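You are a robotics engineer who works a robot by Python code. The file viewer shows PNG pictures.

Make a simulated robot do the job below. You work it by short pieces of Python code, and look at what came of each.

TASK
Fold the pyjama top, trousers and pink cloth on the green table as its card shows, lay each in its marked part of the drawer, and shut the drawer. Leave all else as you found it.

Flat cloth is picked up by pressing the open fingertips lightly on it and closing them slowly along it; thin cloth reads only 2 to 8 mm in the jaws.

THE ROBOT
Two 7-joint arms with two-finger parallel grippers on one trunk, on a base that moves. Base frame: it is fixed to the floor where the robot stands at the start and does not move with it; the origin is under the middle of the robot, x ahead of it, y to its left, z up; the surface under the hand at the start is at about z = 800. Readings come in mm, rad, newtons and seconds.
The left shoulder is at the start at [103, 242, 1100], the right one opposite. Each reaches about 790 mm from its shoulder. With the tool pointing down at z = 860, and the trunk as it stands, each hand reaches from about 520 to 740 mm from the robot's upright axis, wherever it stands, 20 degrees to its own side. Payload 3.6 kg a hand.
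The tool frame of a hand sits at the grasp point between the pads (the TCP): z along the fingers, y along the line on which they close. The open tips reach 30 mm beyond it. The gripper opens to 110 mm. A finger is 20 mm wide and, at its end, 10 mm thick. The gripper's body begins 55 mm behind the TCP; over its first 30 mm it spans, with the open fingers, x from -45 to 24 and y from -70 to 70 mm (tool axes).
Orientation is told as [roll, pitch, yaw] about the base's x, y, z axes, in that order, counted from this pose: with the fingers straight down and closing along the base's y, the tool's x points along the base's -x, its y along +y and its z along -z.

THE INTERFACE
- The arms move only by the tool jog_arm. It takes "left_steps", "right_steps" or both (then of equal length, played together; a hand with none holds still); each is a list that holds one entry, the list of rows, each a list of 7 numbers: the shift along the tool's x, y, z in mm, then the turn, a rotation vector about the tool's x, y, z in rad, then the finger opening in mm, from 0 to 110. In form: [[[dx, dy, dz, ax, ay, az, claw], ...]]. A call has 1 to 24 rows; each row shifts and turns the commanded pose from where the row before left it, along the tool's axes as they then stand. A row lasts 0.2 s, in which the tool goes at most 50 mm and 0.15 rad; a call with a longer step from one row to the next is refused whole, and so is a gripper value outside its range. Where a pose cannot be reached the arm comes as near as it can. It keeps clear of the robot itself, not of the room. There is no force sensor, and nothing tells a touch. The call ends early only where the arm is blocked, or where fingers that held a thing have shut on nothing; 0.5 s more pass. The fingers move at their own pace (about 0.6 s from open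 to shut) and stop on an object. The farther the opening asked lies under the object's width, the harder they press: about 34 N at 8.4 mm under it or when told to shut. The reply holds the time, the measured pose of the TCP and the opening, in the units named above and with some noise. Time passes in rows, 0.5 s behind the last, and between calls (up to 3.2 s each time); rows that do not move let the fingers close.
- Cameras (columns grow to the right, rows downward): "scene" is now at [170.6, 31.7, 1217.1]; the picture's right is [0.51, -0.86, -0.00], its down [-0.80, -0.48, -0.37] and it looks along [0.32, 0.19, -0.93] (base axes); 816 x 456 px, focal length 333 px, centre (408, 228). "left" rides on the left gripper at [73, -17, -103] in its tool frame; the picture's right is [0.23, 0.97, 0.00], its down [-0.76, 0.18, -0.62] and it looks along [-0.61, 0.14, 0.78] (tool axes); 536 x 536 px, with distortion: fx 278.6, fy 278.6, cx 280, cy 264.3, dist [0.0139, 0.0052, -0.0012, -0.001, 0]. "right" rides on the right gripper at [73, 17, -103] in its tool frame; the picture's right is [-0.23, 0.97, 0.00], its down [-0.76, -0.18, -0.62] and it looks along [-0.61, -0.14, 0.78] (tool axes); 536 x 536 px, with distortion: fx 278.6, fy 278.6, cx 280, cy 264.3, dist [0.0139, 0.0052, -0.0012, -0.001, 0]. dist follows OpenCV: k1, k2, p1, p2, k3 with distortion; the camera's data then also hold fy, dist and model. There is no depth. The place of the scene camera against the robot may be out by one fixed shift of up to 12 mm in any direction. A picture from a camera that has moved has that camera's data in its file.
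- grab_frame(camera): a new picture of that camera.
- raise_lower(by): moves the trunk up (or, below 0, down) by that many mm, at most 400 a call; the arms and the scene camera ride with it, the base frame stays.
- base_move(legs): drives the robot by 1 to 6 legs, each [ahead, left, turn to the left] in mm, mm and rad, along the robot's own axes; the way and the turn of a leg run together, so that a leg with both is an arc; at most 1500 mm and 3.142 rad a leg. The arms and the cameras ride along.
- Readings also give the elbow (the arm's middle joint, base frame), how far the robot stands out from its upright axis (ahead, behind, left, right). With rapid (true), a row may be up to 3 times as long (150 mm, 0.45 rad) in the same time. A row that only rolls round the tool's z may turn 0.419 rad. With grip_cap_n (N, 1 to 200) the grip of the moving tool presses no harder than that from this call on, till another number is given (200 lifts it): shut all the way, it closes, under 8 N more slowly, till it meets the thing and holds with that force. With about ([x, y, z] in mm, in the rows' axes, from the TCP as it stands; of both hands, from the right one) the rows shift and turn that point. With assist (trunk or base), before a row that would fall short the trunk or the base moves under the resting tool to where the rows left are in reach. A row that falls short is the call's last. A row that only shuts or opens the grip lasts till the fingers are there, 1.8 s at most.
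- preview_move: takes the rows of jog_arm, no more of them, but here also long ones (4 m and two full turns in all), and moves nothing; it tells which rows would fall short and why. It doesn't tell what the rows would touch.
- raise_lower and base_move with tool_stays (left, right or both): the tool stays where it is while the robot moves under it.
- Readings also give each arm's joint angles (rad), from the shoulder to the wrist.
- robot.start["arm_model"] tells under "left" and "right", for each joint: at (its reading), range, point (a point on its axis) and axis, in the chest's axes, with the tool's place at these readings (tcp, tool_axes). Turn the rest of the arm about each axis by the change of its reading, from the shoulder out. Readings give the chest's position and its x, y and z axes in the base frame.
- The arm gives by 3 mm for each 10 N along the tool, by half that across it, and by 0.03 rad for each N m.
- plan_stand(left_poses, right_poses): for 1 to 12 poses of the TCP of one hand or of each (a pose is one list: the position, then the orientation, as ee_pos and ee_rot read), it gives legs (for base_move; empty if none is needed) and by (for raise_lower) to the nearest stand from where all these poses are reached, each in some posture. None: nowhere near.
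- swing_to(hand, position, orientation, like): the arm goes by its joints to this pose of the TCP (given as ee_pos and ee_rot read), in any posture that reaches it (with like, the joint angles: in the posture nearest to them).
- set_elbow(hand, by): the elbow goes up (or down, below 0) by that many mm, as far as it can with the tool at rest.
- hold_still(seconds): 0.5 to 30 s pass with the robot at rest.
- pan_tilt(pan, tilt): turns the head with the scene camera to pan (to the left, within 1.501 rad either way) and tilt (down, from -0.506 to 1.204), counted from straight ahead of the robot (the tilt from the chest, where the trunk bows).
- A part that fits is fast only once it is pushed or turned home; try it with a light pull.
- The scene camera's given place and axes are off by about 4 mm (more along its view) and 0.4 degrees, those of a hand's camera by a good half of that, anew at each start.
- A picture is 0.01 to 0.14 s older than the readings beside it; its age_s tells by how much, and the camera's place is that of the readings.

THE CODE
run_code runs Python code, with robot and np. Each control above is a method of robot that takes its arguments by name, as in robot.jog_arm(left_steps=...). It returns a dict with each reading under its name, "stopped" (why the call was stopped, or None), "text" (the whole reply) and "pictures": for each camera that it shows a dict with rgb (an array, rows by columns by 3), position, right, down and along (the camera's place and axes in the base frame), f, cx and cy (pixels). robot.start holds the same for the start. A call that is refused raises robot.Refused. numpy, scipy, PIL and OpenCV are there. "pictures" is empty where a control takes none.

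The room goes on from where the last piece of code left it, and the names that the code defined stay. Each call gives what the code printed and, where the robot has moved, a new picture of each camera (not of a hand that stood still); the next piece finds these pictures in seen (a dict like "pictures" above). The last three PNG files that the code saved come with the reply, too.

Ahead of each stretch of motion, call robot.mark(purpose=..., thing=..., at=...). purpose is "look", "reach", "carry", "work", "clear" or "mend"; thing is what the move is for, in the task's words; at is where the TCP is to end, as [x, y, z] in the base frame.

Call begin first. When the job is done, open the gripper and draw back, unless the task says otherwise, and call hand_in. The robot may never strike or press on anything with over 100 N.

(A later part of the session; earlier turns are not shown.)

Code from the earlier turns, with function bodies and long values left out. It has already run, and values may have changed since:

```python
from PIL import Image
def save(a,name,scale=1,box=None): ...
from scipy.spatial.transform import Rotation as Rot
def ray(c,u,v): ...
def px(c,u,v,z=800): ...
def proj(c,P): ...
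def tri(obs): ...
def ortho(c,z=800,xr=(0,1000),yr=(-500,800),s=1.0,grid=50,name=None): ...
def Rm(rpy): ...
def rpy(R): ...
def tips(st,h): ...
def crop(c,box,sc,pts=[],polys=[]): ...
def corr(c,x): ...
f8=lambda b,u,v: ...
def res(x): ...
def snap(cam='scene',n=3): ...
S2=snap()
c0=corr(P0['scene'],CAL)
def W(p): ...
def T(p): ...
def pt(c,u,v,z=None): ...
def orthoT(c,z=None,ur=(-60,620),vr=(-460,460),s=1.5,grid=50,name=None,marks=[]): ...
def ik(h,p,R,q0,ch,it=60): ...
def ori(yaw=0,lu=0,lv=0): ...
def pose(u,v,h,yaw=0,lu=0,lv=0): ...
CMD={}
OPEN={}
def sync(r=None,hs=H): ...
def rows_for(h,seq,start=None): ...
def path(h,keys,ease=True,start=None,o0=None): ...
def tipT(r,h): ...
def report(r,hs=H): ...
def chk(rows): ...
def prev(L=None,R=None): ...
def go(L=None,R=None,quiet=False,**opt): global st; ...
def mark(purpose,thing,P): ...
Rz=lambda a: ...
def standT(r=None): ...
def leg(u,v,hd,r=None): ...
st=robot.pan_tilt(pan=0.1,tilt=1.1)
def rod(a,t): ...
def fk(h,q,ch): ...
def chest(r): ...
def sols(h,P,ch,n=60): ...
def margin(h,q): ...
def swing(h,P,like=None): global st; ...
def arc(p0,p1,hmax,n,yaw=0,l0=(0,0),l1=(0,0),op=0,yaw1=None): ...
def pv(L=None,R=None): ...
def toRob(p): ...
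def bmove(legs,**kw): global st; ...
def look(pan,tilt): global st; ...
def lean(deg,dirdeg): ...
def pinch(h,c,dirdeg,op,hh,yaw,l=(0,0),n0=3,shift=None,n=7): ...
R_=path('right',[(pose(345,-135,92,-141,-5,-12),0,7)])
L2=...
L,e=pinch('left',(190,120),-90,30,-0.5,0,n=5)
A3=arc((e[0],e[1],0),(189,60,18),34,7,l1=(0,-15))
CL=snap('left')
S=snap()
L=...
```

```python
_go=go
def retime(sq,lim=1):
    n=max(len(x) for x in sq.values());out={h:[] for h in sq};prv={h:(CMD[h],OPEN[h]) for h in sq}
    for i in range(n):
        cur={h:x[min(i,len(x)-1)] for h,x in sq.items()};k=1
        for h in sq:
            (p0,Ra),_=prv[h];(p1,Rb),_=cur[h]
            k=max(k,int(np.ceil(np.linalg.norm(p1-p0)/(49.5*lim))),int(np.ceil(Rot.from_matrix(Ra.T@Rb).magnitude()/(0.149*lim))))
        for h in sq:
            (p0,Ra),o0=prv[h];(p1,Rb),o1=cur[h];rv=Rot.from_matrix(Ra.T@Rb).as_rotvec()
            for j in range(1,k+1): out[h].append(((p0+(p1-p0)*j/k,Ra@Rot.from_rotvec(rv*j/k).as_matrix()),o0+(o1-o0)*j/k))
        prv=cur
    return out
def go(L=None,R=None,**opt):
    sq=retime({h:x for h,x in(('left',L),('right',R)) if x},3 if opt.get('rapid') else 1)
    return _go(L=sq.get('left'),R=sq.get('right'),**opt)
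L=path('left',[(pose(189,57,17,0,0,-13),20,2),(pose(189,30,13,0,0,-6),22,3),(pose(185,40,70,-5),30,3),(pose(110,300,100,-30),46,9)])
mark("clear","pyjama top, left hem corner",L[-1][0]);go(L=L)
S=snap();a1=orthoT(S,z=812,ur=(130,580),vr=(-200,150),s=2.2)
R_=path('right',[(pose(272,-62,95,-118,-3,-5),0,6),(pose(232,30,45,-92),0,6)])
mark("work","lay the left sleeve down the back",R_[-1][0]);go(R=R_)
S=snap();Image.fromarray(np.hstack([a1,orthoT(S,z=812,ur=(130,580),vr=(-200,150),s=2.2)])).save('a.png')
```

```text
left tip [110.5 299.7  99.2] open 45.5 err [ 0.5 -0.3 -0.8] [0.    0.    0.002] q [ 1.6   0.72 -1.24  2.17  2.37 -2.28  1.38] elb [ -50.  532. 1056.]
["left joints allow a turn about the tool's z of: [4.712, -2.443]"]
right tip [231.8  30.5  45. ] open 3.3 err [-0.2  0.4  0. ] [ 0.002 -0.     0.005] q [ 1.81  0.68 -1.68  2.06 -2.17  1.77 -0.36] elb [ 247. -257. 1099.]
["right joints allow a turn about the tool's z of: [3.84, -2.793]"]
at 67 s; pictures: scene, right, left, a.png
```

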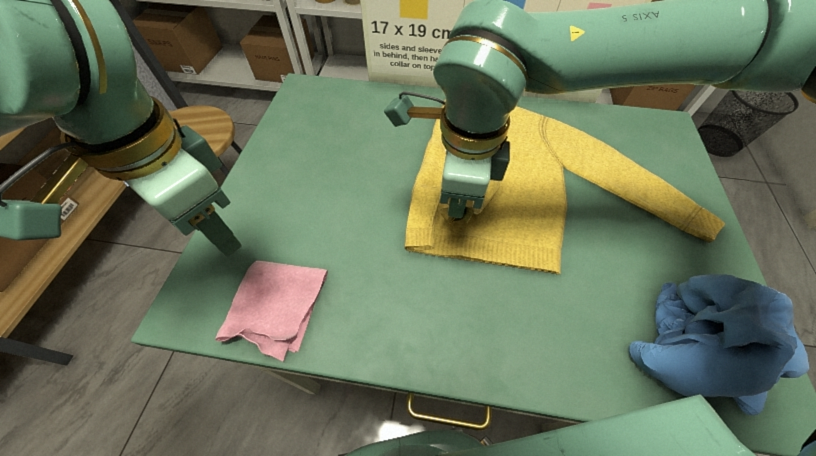

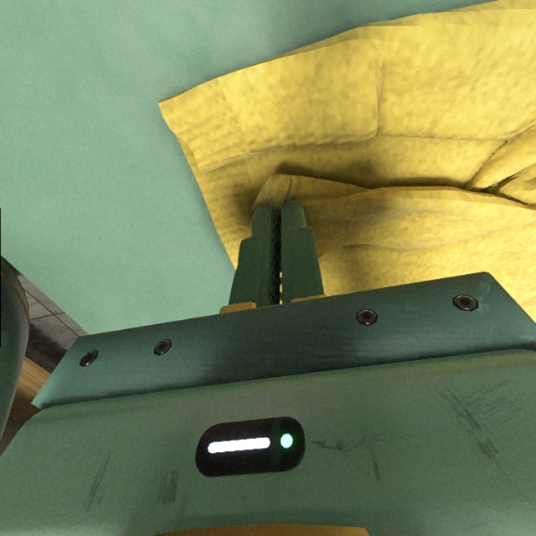

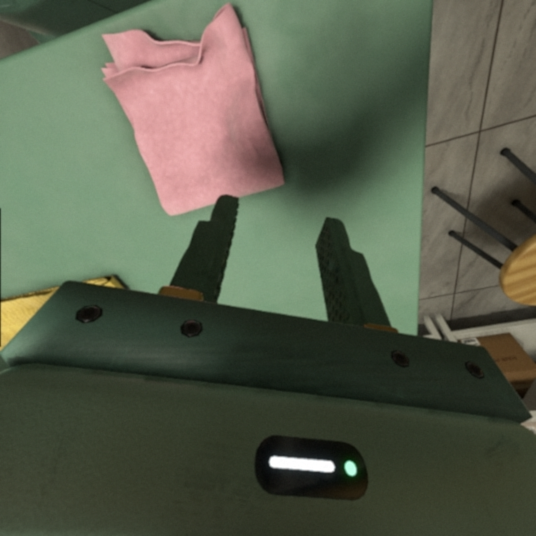

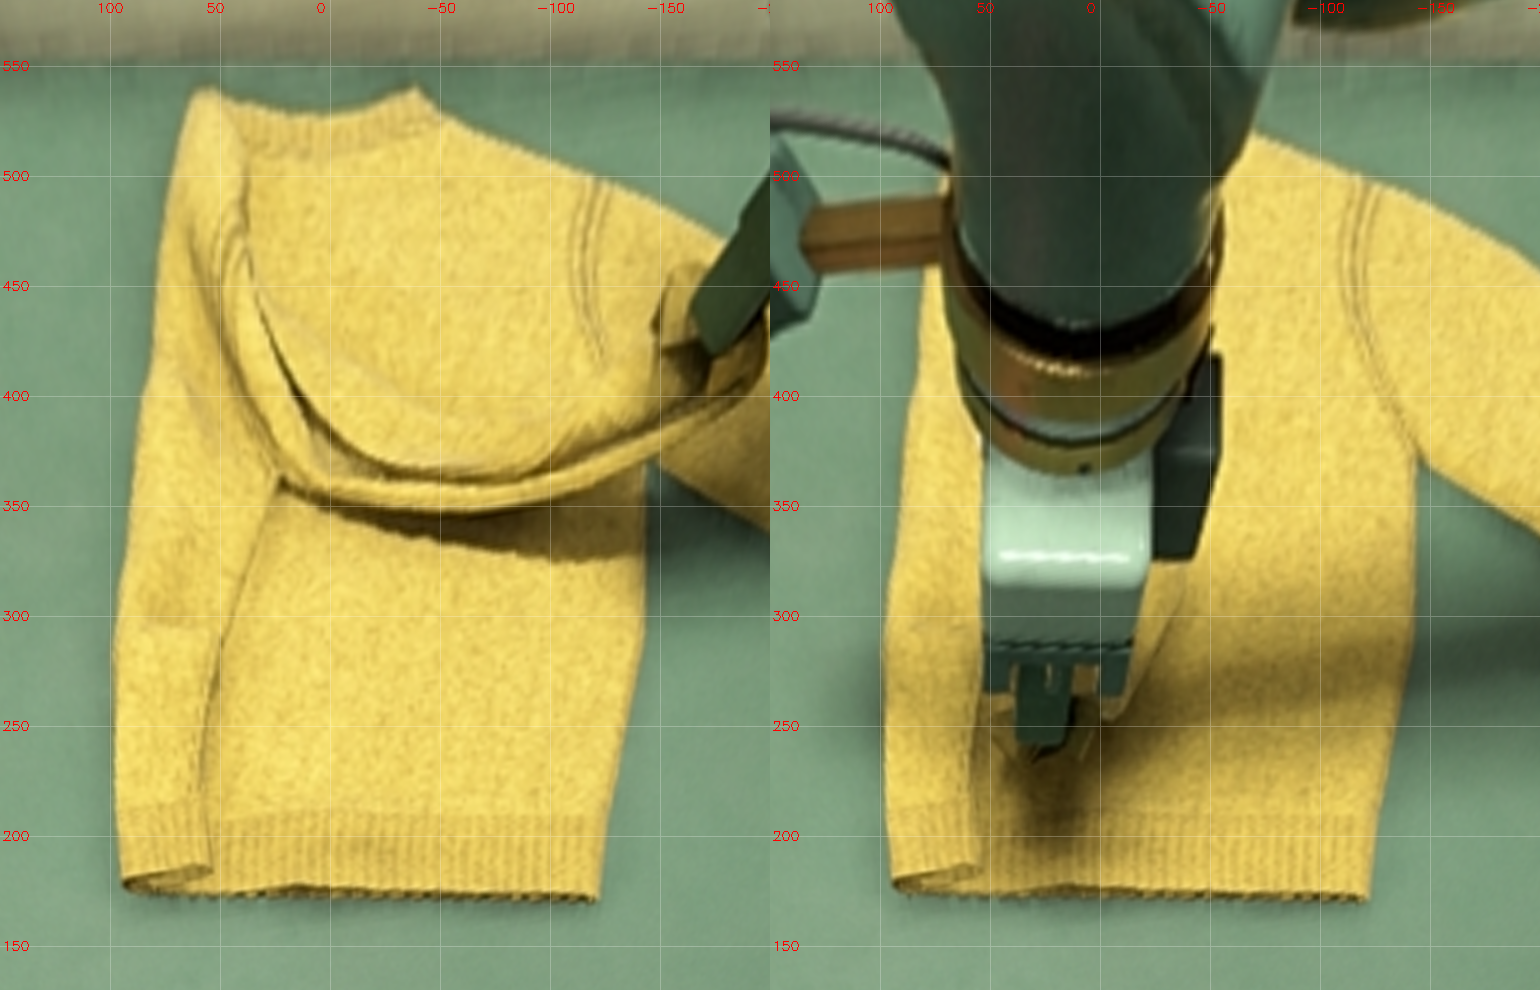

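```python
R_=path('right',[(pose(224,46,17,-90),0,3),(pose(220,46,17,-90),30,3),(pose(210,30,80,-85),36,3),(pose(150,-160,130,-50),36,7)])
if pv(R=R_):
    mark("clear","pyjama top, left cuff",R_[-1][0]);go(R=R_)
    S=snap();orthoT(S,z=812,ur=(130,580),vr=(-400,150),s=2.2,name='a.png')
```

```text
right hand would fall short: row 15, 16 (row 15: joint 4 at its end (1 is at the shoulder); short by 14.0 mm and 0.035 rad; the last pose is in reach with the trunk moved by 100.0 mm; with assist the robot looks for a place from which the rows are in reach)
at 68 s; pictures: scene
```

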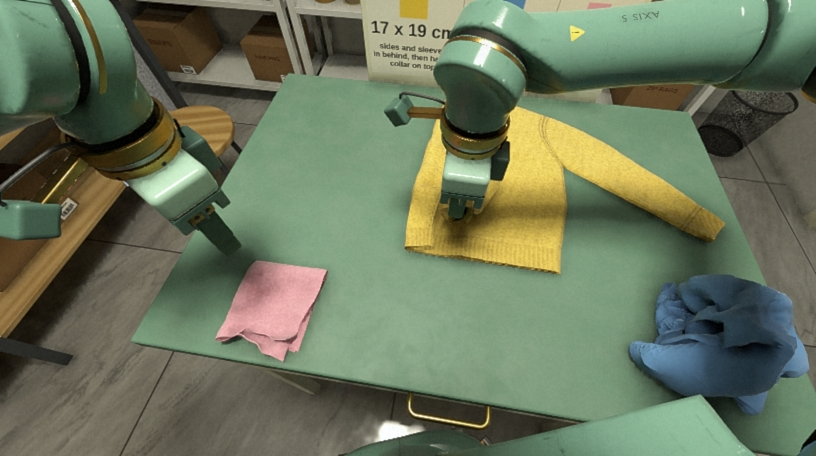

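```python
R_=path('right',[(pose(224,46,17,-90),0,3),(pose(220,46,17,-90),30,3),(pose(216,35,75,-92),34,3),(pose(240,-125,140,-125),34,7)])
if pv(R=R_):
    mark("clear","pyjama top, left cuff",R_[-1][0]);go(R=R_)
    S=snap();orthoT(S,z=812,ur=(130,580),vr=(-400,150),s=2.2,name='a.png')
    mark("reach","pyjama top, right sleeve",pose(290,-349,40))
    bmove([leg(-238,-5,-20)]);look(0.2,1.0)
    S=snap();orthoT(S,z=809,ur=(0,580),vr=(-420,200),s=2,name='b.png')
```

```text
right tip [ 240.3 -124.8  140.1] open 34.4 err [0.3 0.  0.1] [ 0.006  0.    -0.   ] q [ 2.03  1.22 -1.58  2.26 -2.07  2.05 -0.25] elb [ 162. -403. 1129.]
["right joints allow a turn about the tool's z of: [3.665, -2.793]"]
t 74.3 stand [-2.377e+02 -1.000e-01 -2.010e+01] stopped None
['stands out: [500.0, 300.0, 500.0, 590.0]']
left [213.1  -3.   99.6]
right [  39.8 -412.3  140.1]
at 76 s; pictures: scene, right, left, a.png, b.png
```

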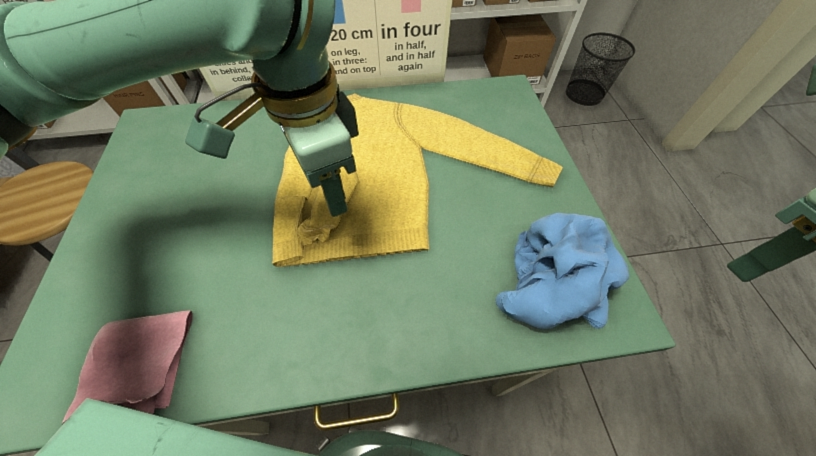

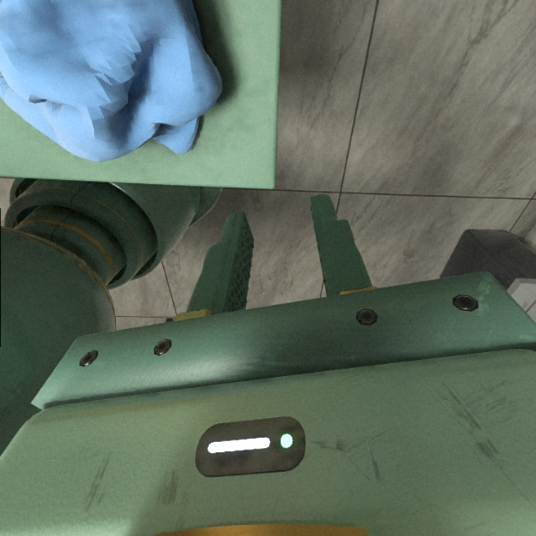

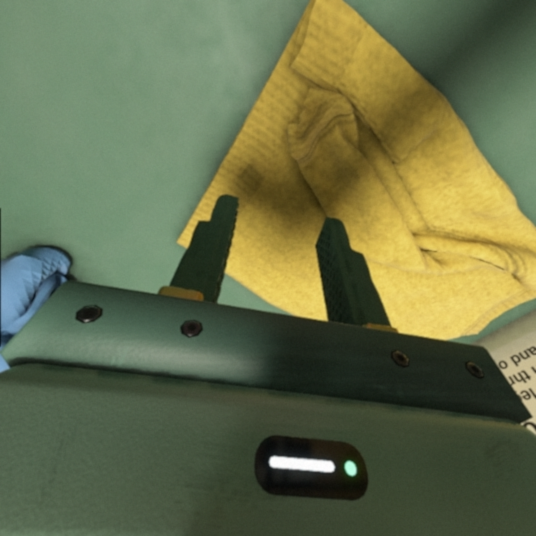

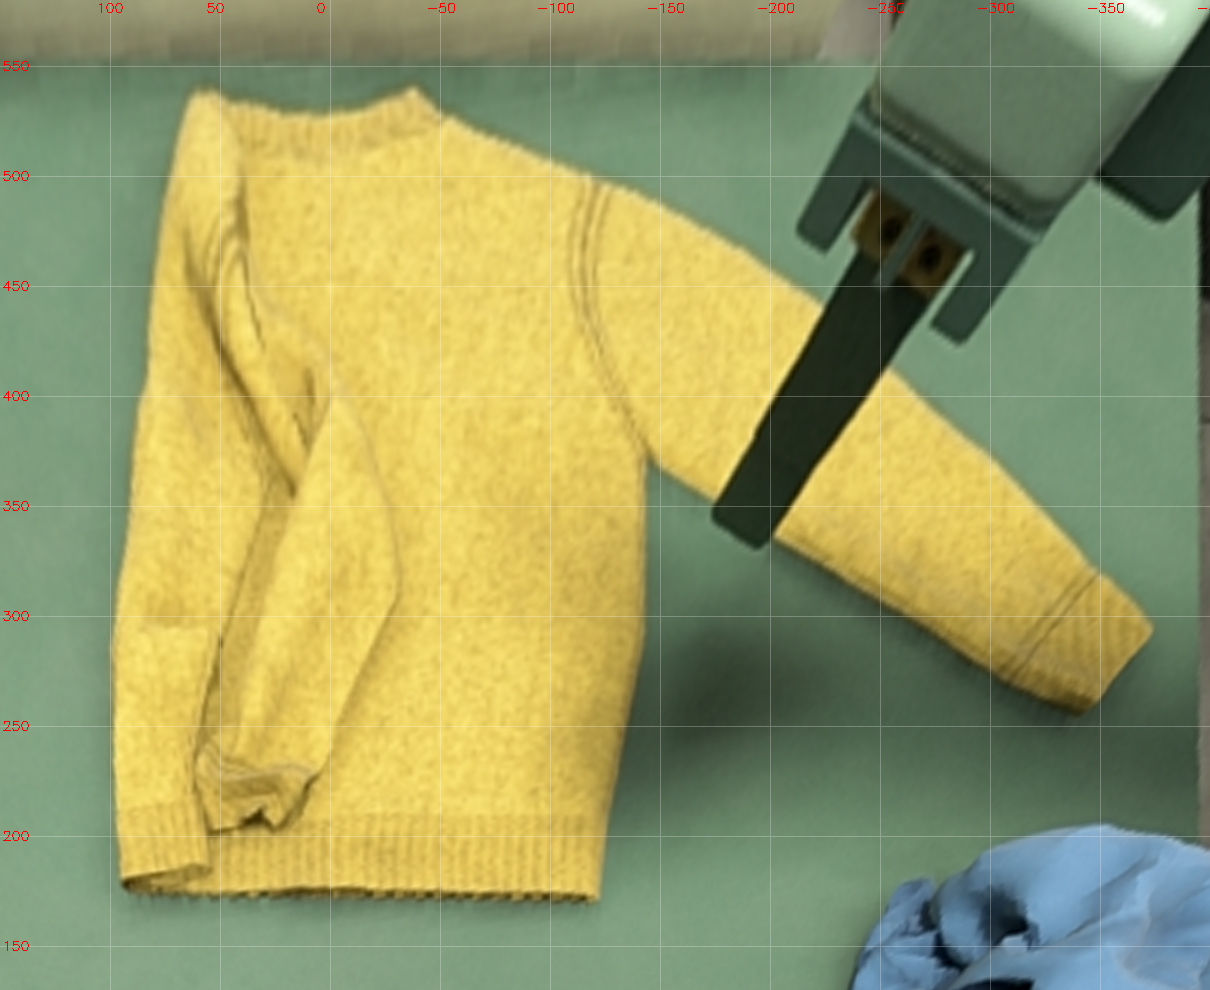

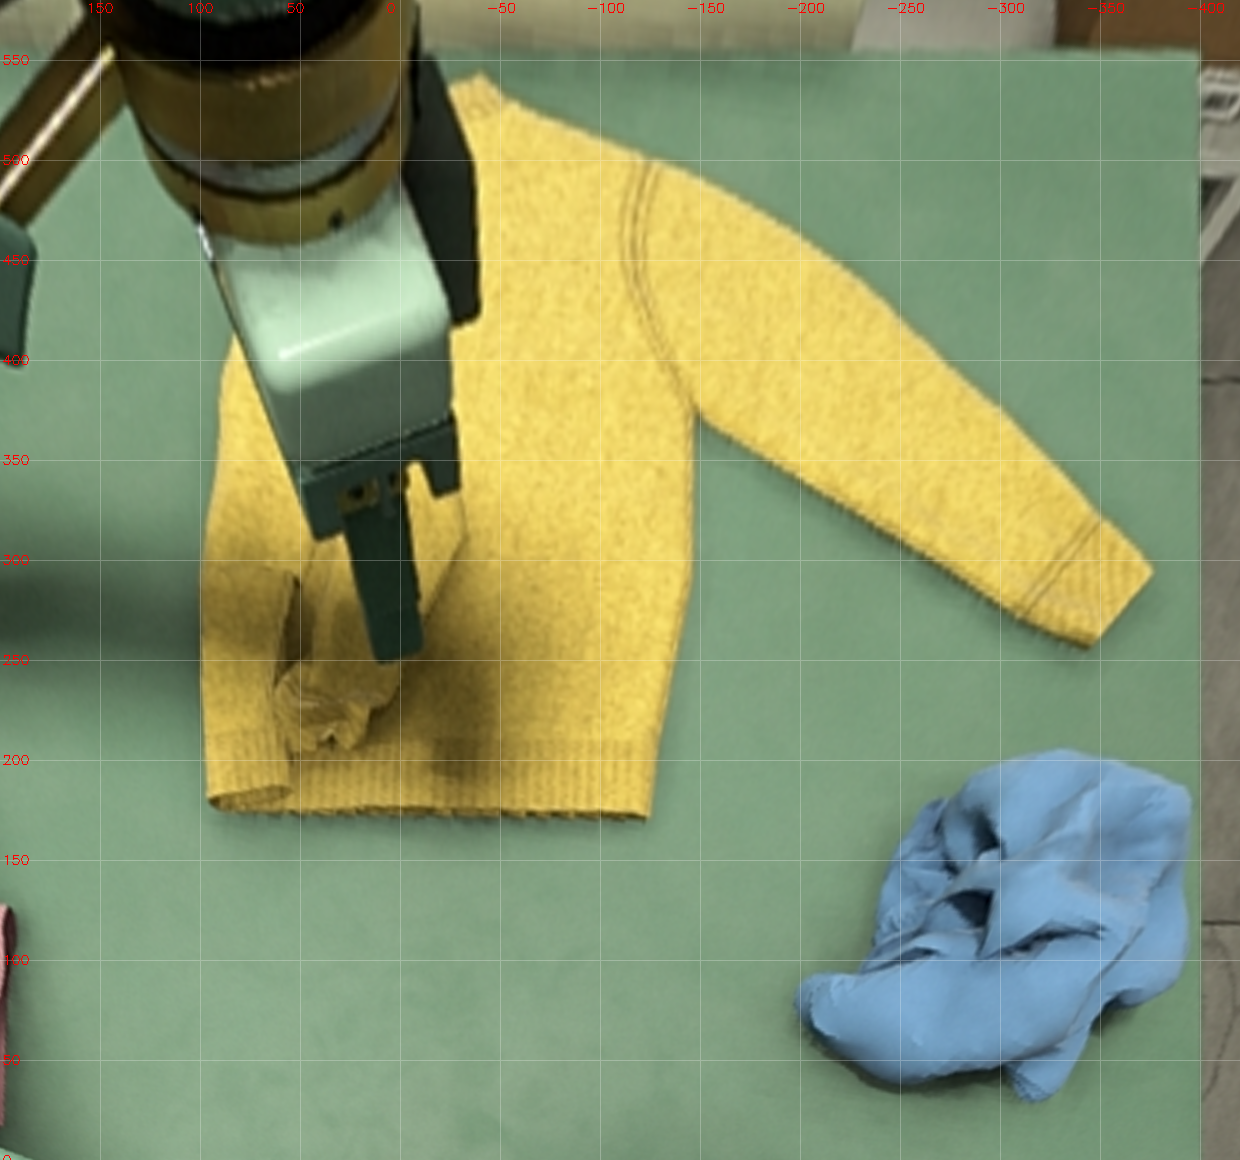

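```python
CR=snap('right')
Sa=S
print('chair',pt(CR,465,232,450).round(),pt(CR,445,270,450).round(),pt(CR,510,232,450).round())
for ob in([(S,545,260),(S2,343,283),(c0,592,215)],[(S,537,290),(S2,330,305),(c0,590,238)]):
    p,e=tri(ob);print(T(p).round(),e)
lc=lean(22,141)
L=path('left',[(pose(270,-200,105,-52,-10,8),46,7),(pose(290,-348,35,-39,*lc),46,7)])
L2=L+path('left',[(pose(290,-348,3,-39,*lc),46,2)],start=L[-1][0])+arc((303,-335,3),(400,150,35),190,20,yaw=-39,l0=lc,l1=(-10,10))
if pv(L2):
    mark("reach","pyjama top, right cuff",L[-1][0]);go(L=L)
    CL=snap('left');orthoT(CL,z=809,ur=(200,420),vr=(-440,-220),s=3.5,name='a.png',marks=[(290,-348)])
```

```text
chair [-258. -906.  450.] [-386. -906.  450.] [ -255. -1022.   450.]
[ 129. -283.  808.] [array([-0.5,  0.7]), array([-6.4, -3.7]), array([1.2, 7.6])]
[  75. -246.  862.] [array([10.4, -4.2]), array([1.7, 0.2]), array([-13.5,  -2.4])]
left tip [ 290.  -347.4   34.5] open 45.5 err [-0.   0.4 -0.4] [0.004 0.002 0.005] q [ 1.51 -0.28 -1.26  0.91  1.35 -1.7   1.31] elb [ 168.  -13. 1023.]
["left joints allow a turn about the tool's z of: [4.189, -1.745]"]
at 79 s; pictures: scene, left, a.png
```

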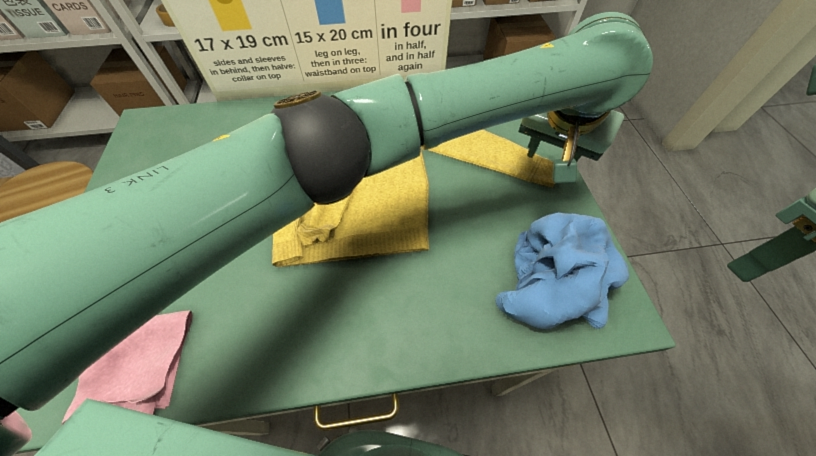

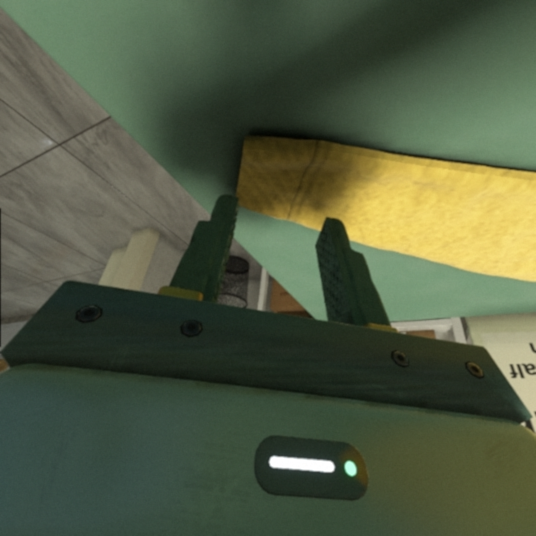

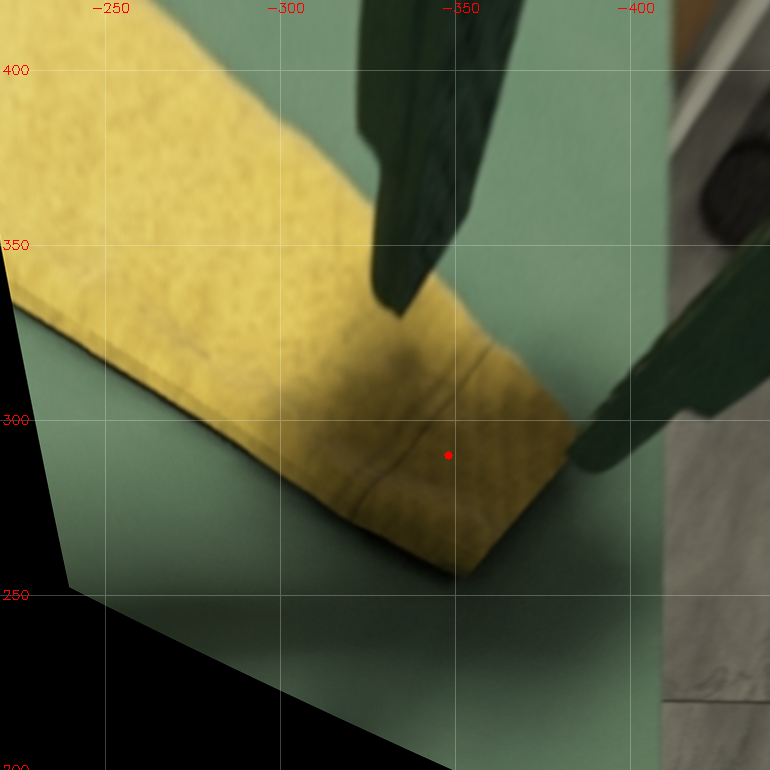

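```python
L,e=pinch('left',(289,-359),51,46,3,-39,lc);print(e)
AS=arc((e[0],e[1],3),(400,150,35),185,22,yaw=-39,l0=lc,l1=(-10,10))
if pv(L+AS):
    mark("work","pinch the top's right cuff",L[-1][0])
    go(L=L+AS[:3])
    if st['left_opening']>1.2:
        mark("work","fold the top's right side and sleeve in",AS[16][0])
        go(L=AS[3:17])
    S=snap();orthoT(S,z=812,ur=(130,600),vr=(-300,300),s=2,name='a.png')
```

```text
[ 299.69844665 -345.78851866]
left tip [ 303.4 -326.8   52.6] open 3.7 err [-0.3 -0.5  0.2] [-0.002 -0.002 -0.   ] q [ 1.52 -0.2  -1.21  1.    1.4  -1.79  1.32] elb [ 184.    5. 1024.]
["left joints allow a turn about the tool's z of: [4.189, -1.745]"]
left tip [389.   99.1 119.7] open 3.7 err [-0.7  0.1 -0.7] [ 0.    -0.002  0.   ] q [ 1.31  0.99 -0.8   1.86  2.03 -2.11  1.09] elb [ 192.  363. 1029.]
["left joints allow a turn about the tool's z of: [4.363, -1.92]"]
at 86 s; pictures: scene, left, a.png
```

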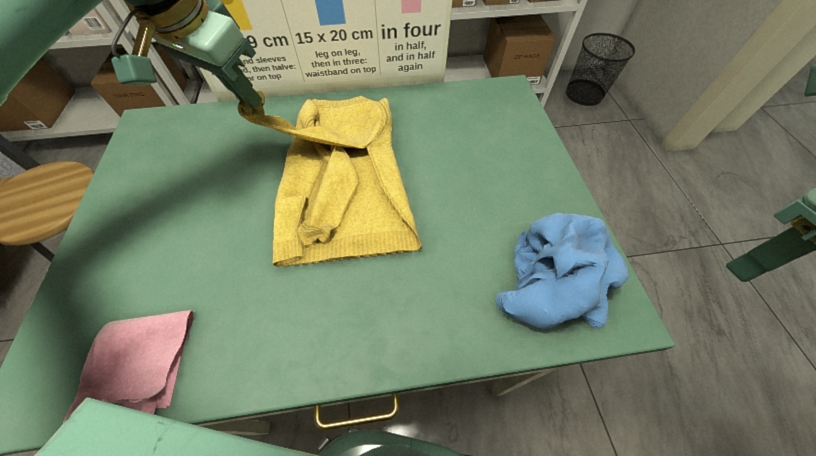

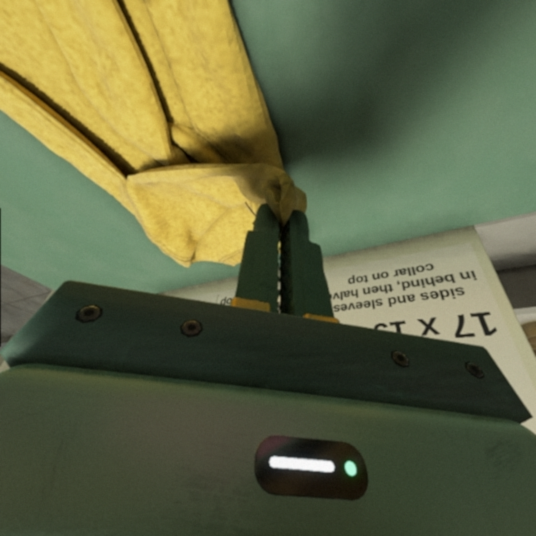

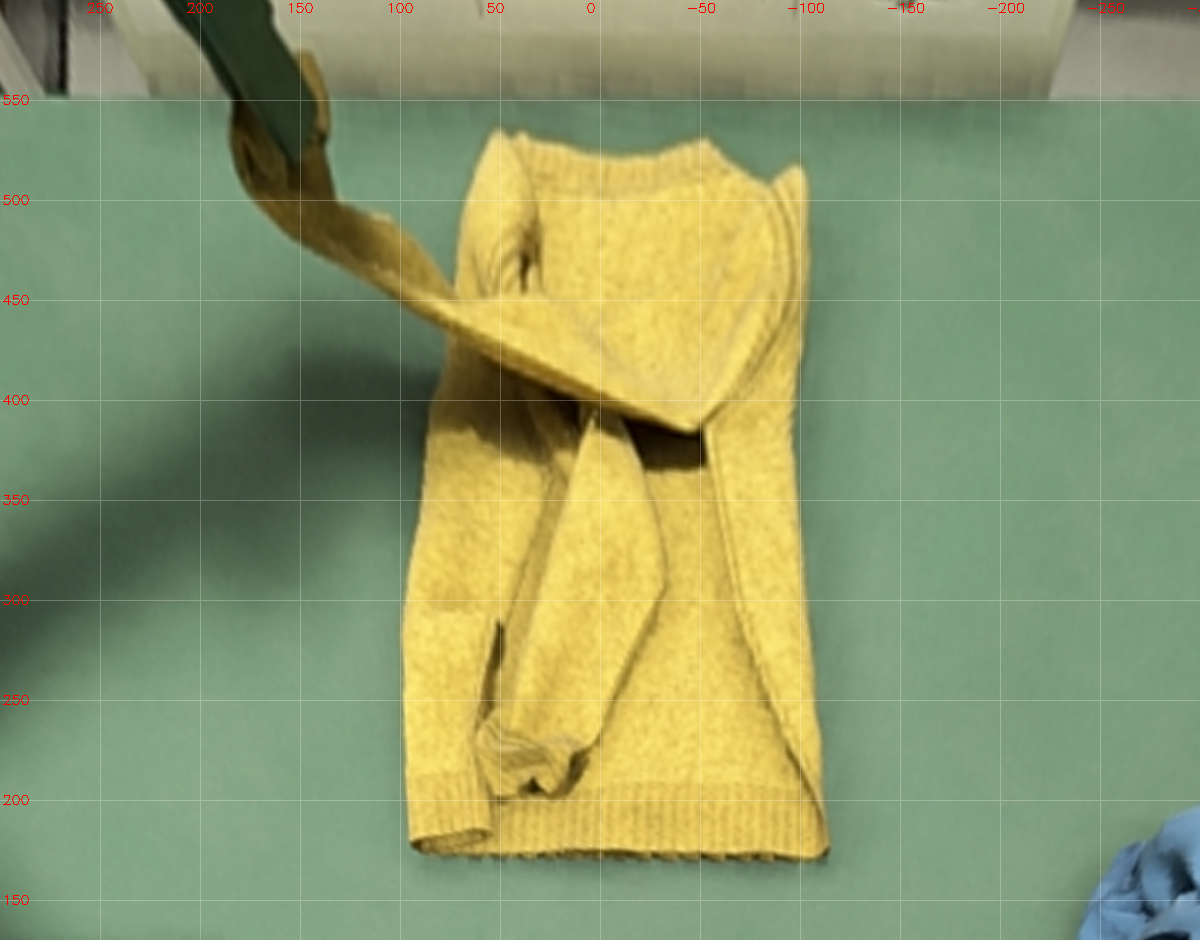

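```python
report(st)
L=path('left',[(pose(383,150,68,-39,-10,10),0,6)])
R_=path('right',[(pose(130,-220,125,-175),32,6),(pose(188,-105,45,-180),32,6)])
if pv(L,R_):
    mark("reach","pyjama top, right hem corner",R_[-1][0]);go(L=L,R=R_)
    CR=snap('right');S=snap()
    Image.fromarray(np.hstack([orthoT(c,z=812,ur=(130,580),vr=(-200,150),s=2.2) for c in(S,CR)])).save('a.png')
```

```text
left tip [389.   99.1 119.7] open 3.7 err [-0.7  0.1 -0.7] [ 0.    -0.002  0.   ] q [ 1.31  0.99 -0.8   1.86  2.03 -2.11  1.09] elb [ 192.  363. 1029.]
right tip [  39.7 -412.7  140.1] open 34.4 err [-0.1 -0.4  0. ] [0. 0. 0.] q [ 2.03  1.22 -1.59  2.26 -2.08  2.05 -0.25] elb [-199. -575. 1130.]
["left joints allow a turn about the tool's z of: [4.363, -1.92]"]
left tip [382.6 150.1  67.3] open 3.7 err [-0.5  0.2 -0.7] [-0.004 -0.003  0.001] q [ 1.09  1.12 -0.73  1.88  1.93 -1.92  0.89] elb [ 158.  401. 1018.]
right tip [ 187.7 -105.4   44.3] open 31.4 err [-0.3 -0.3 -0.7] [-0.004 -0.     0.001] q [ 1.72  0.08 -1.59  1.69 -2.26  1.9   0.64] elb [  70. -369. 1076.]
["left joints allow a turn about the tool's z of: [4.189, -2.094]", "right joints allow a turn about the tool's z of: [2.618, -3.84]"]
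at 89 s; pictures: scene, right, left, a.png
```

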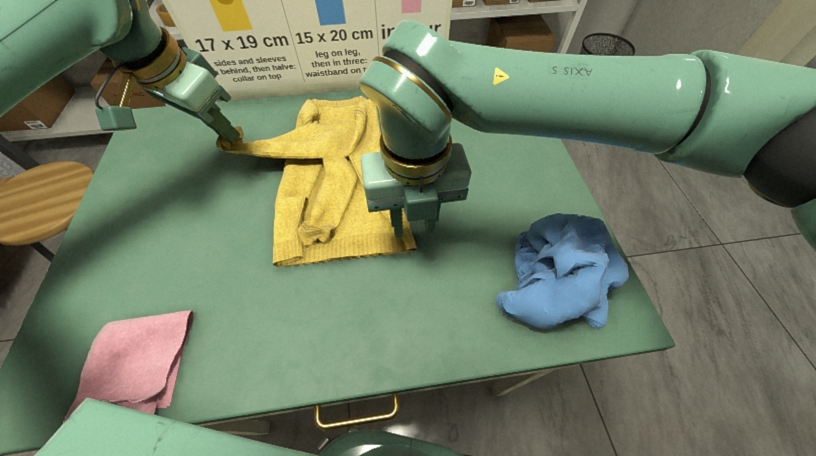

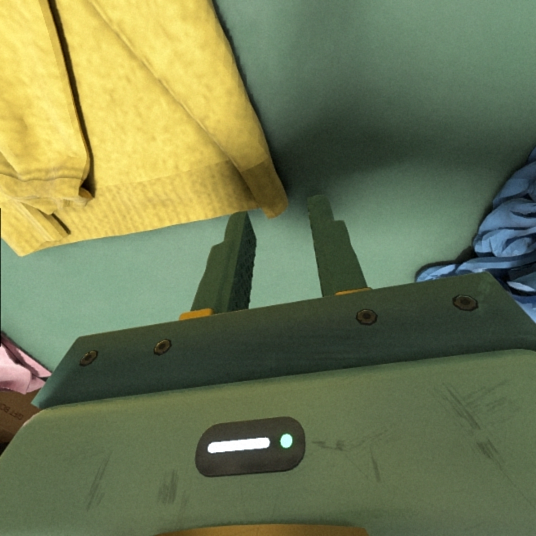

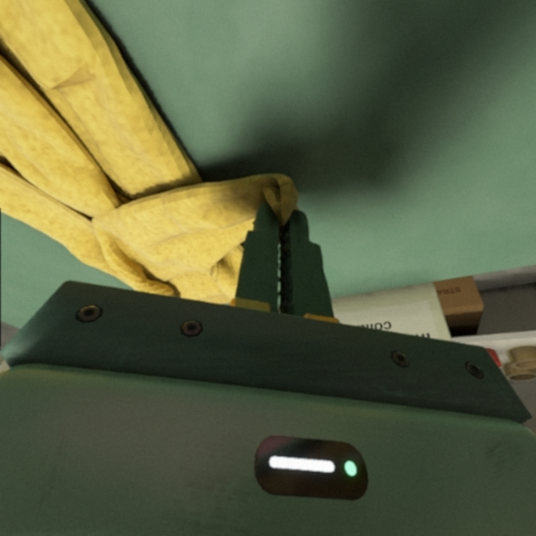

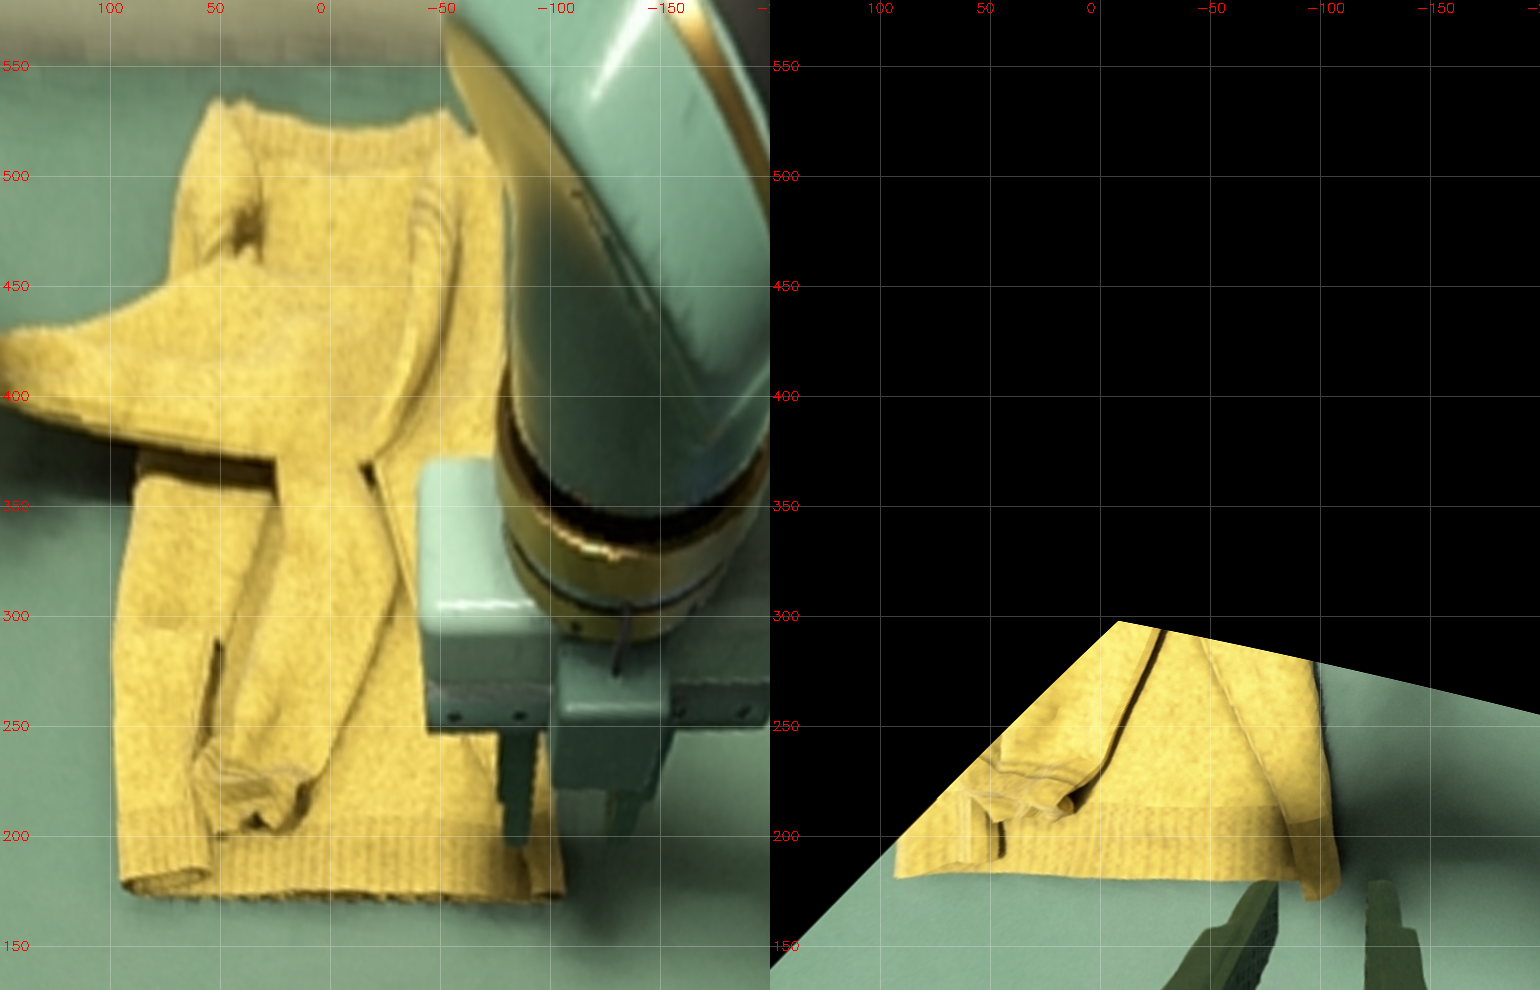

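```python
R_,e=pinch('right',(192,-98),90,32,0.5,-180,n0=4,n=5,shift=7);print(e)
A3=arc((e[0],e[1],0.5),(190,-42,18),34,7,yaw=-180,l1=(0,15))
if pv(R=R_+A3):
    mark("work","fold the top's right hem corner in",A3[-1][0]);go(R=R_+A3)
    CR=snap('right');S=snap()
    Image.fromarray(np.hstack([orthoT(c,z=812,ur=(130,580),vr=(-200,150),s=2.2) for c in(S,CR)])).save('a.png')
```

```text
[192. -91.]
right tip [190.1 -41.9  18.5] open 3.3 err [0.2 0.1 0.5] [0.002 0.002 0.003] q [ 1.78 -0.3  -1.76  1.36 -2.28  2.    0.65] elb [  88. -251. 1088.]
["right joints allow a turn about the tool's z of: [2.618, -3.665]"]
at 96 s; pictures: scene, right, a.png
```

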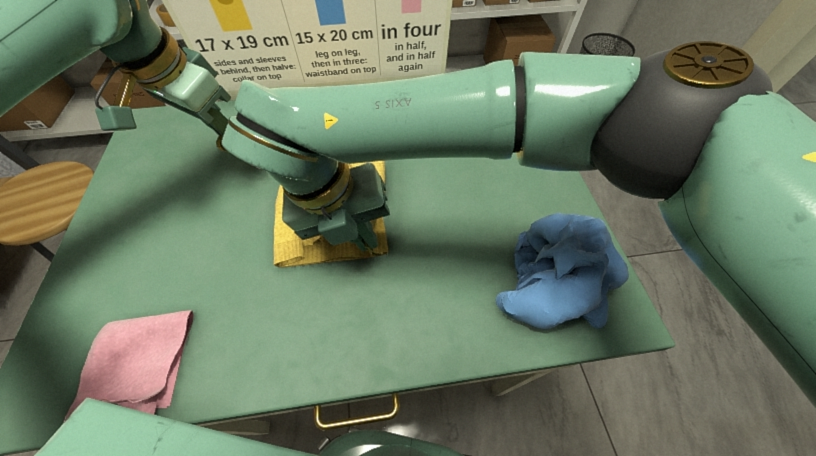

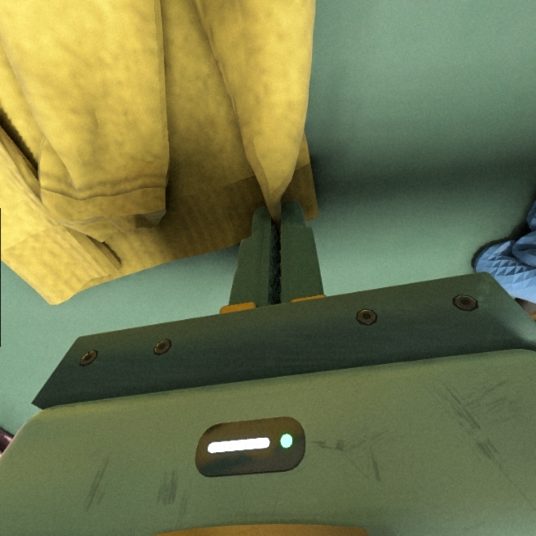

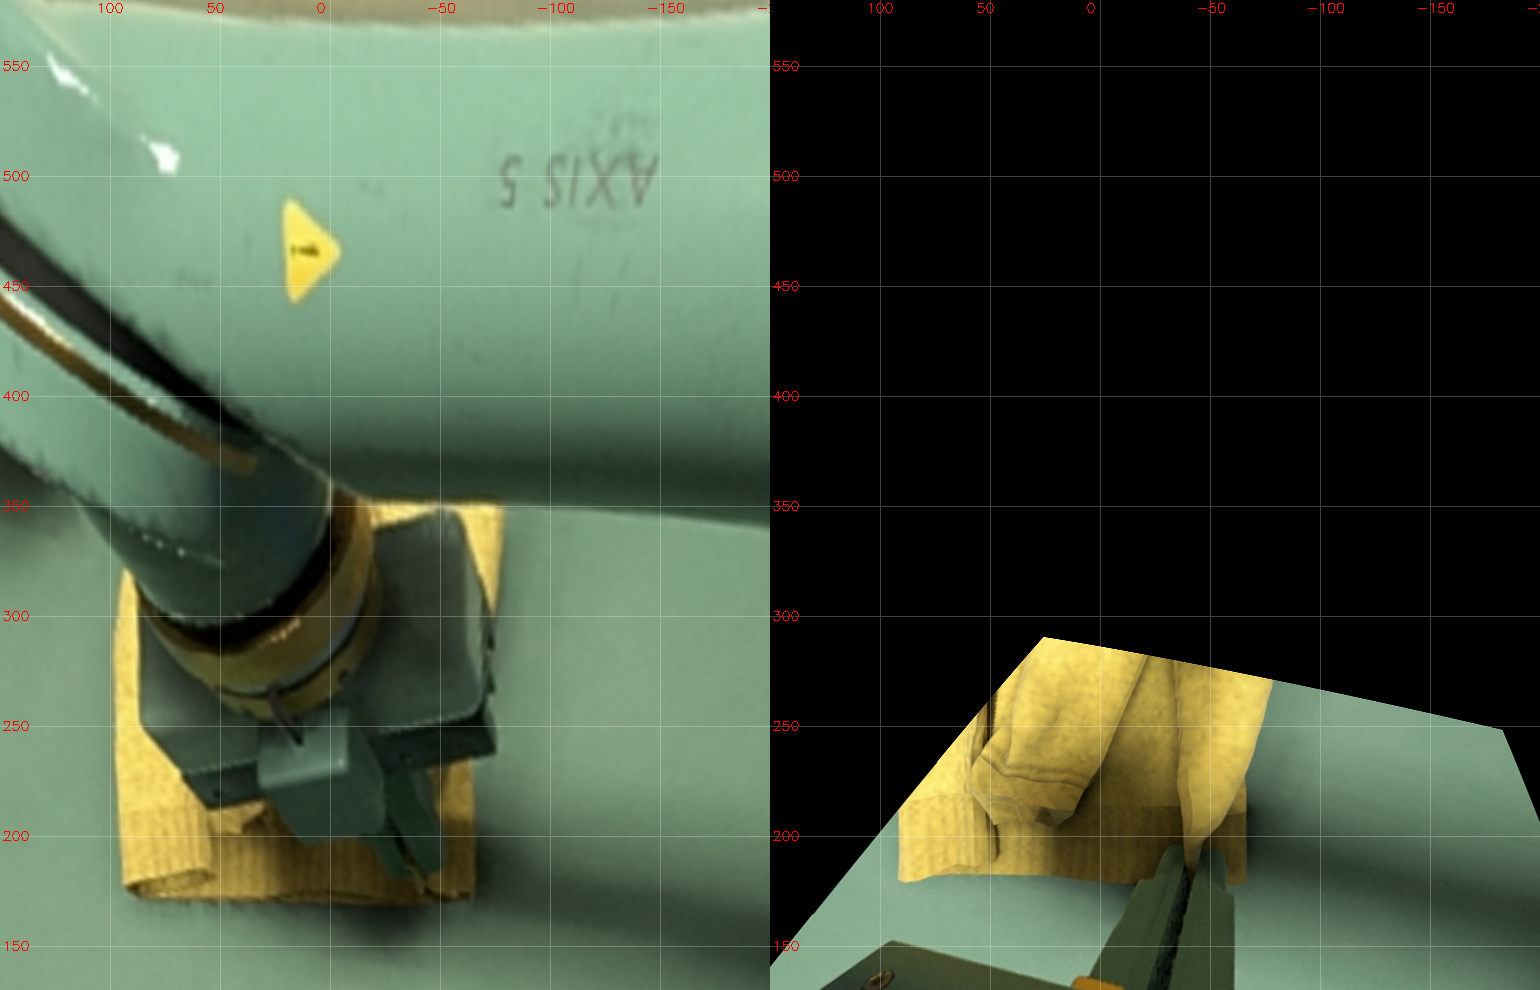

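```python
R_=path('right',[(pose(190,-40,17,-180,0,13),20,2),(pose(190,-22,14,-180,0,6),22,3),(pose(190,-30,70,-180),30,3),(pose(230,-290,125,-180),36,9)])
L=path('left',[(pose(300,75,100,-62,-5,5),0,6),(pose(236,-20,50,-88),0,6)])
if pv(R=R_) and pv(L):
    mark("clear","pyjama top, right hem corner",R_[-1][0]);go(R=R_)
    S=snap();a1=orthoT(S,z=812,ur=(130,580),vr=(-150,200),s=2.2)
    mark("work","lay the right sleeve down the back",L[-1][0]);go(L=L)
    S=snap();Image.fromarray(np.hstack([a1,orthoT(S,z=812,ur=(130,580),vr=(-150,200),s=2.2)])).save('a.png')
```

```text
left hand would fall short: row 8, 9, 10, 11, 12 (row 8: the arm would meet the other arm; short by 10.0 mm and 0.035 rad; the last pose is in reach with the trunk moved by 150.0 mm; with assist the robot looks for a place from which the rows are in reach)
at 97 s; pictures: scene
```

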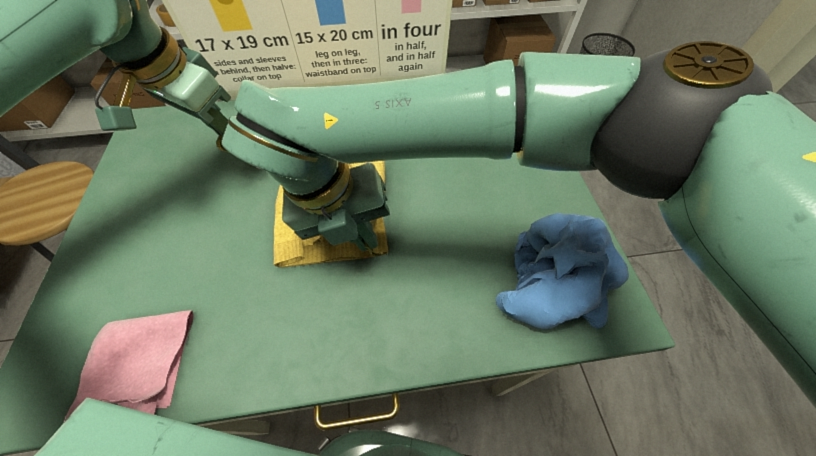

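```python
R_=path('right',[(pose(190,-40,17,-180,0,13),20,2),(pose(190,-22,14,-180,0,6),22,3),(pose(190,-30,70,-180),30,3),(pose(285,-320,125,-185,-12,-8),36,10)])
if pv(R=R_):
    mark("clear","pyjama top, right hem corner",R_[-1][0]);go(R=R_)
    S=snap();a1=orthoT(S,z=812,ur=(130,580),vr=(-150,200),s=2.2)
    if pv(L):
        mark("work","lay the right sleeve down the back",L[-1][0]);go(L=L)
    S=snap();Image.fromarray(np.hstack([a1,orthoT(S,z=812,ur=(130,580),vr=(-150,200),s=2.2)])).save('a.png')
```

```text
right tip [ 284.6 -320.7  125. ] open 36.3 err [-0.3 -0.6  0. ] [-0.002  0.001  0.004] q [ 1.81  0.56 -1.44  1.53 -2.12  1.75  0.16] elb [ -10. -493. 1105.]
["right joints allow a turn about the tool's z of: [3.142, -3.142]"]
left tip [235.6 -20.5  49.3] open 3.7 err [-0.5 -0.5 -0.7] [ 0.    -0.002 -0.001] q [ 1.35  0.63 -1.13  2.05  2.22 -2.4   1.02] elb [229. 258. 994.]
["left joints allow a turn about the tool's z of: [4.363, -2.269]"]
at 104 s; pictures: scene, right, left, a.png
```

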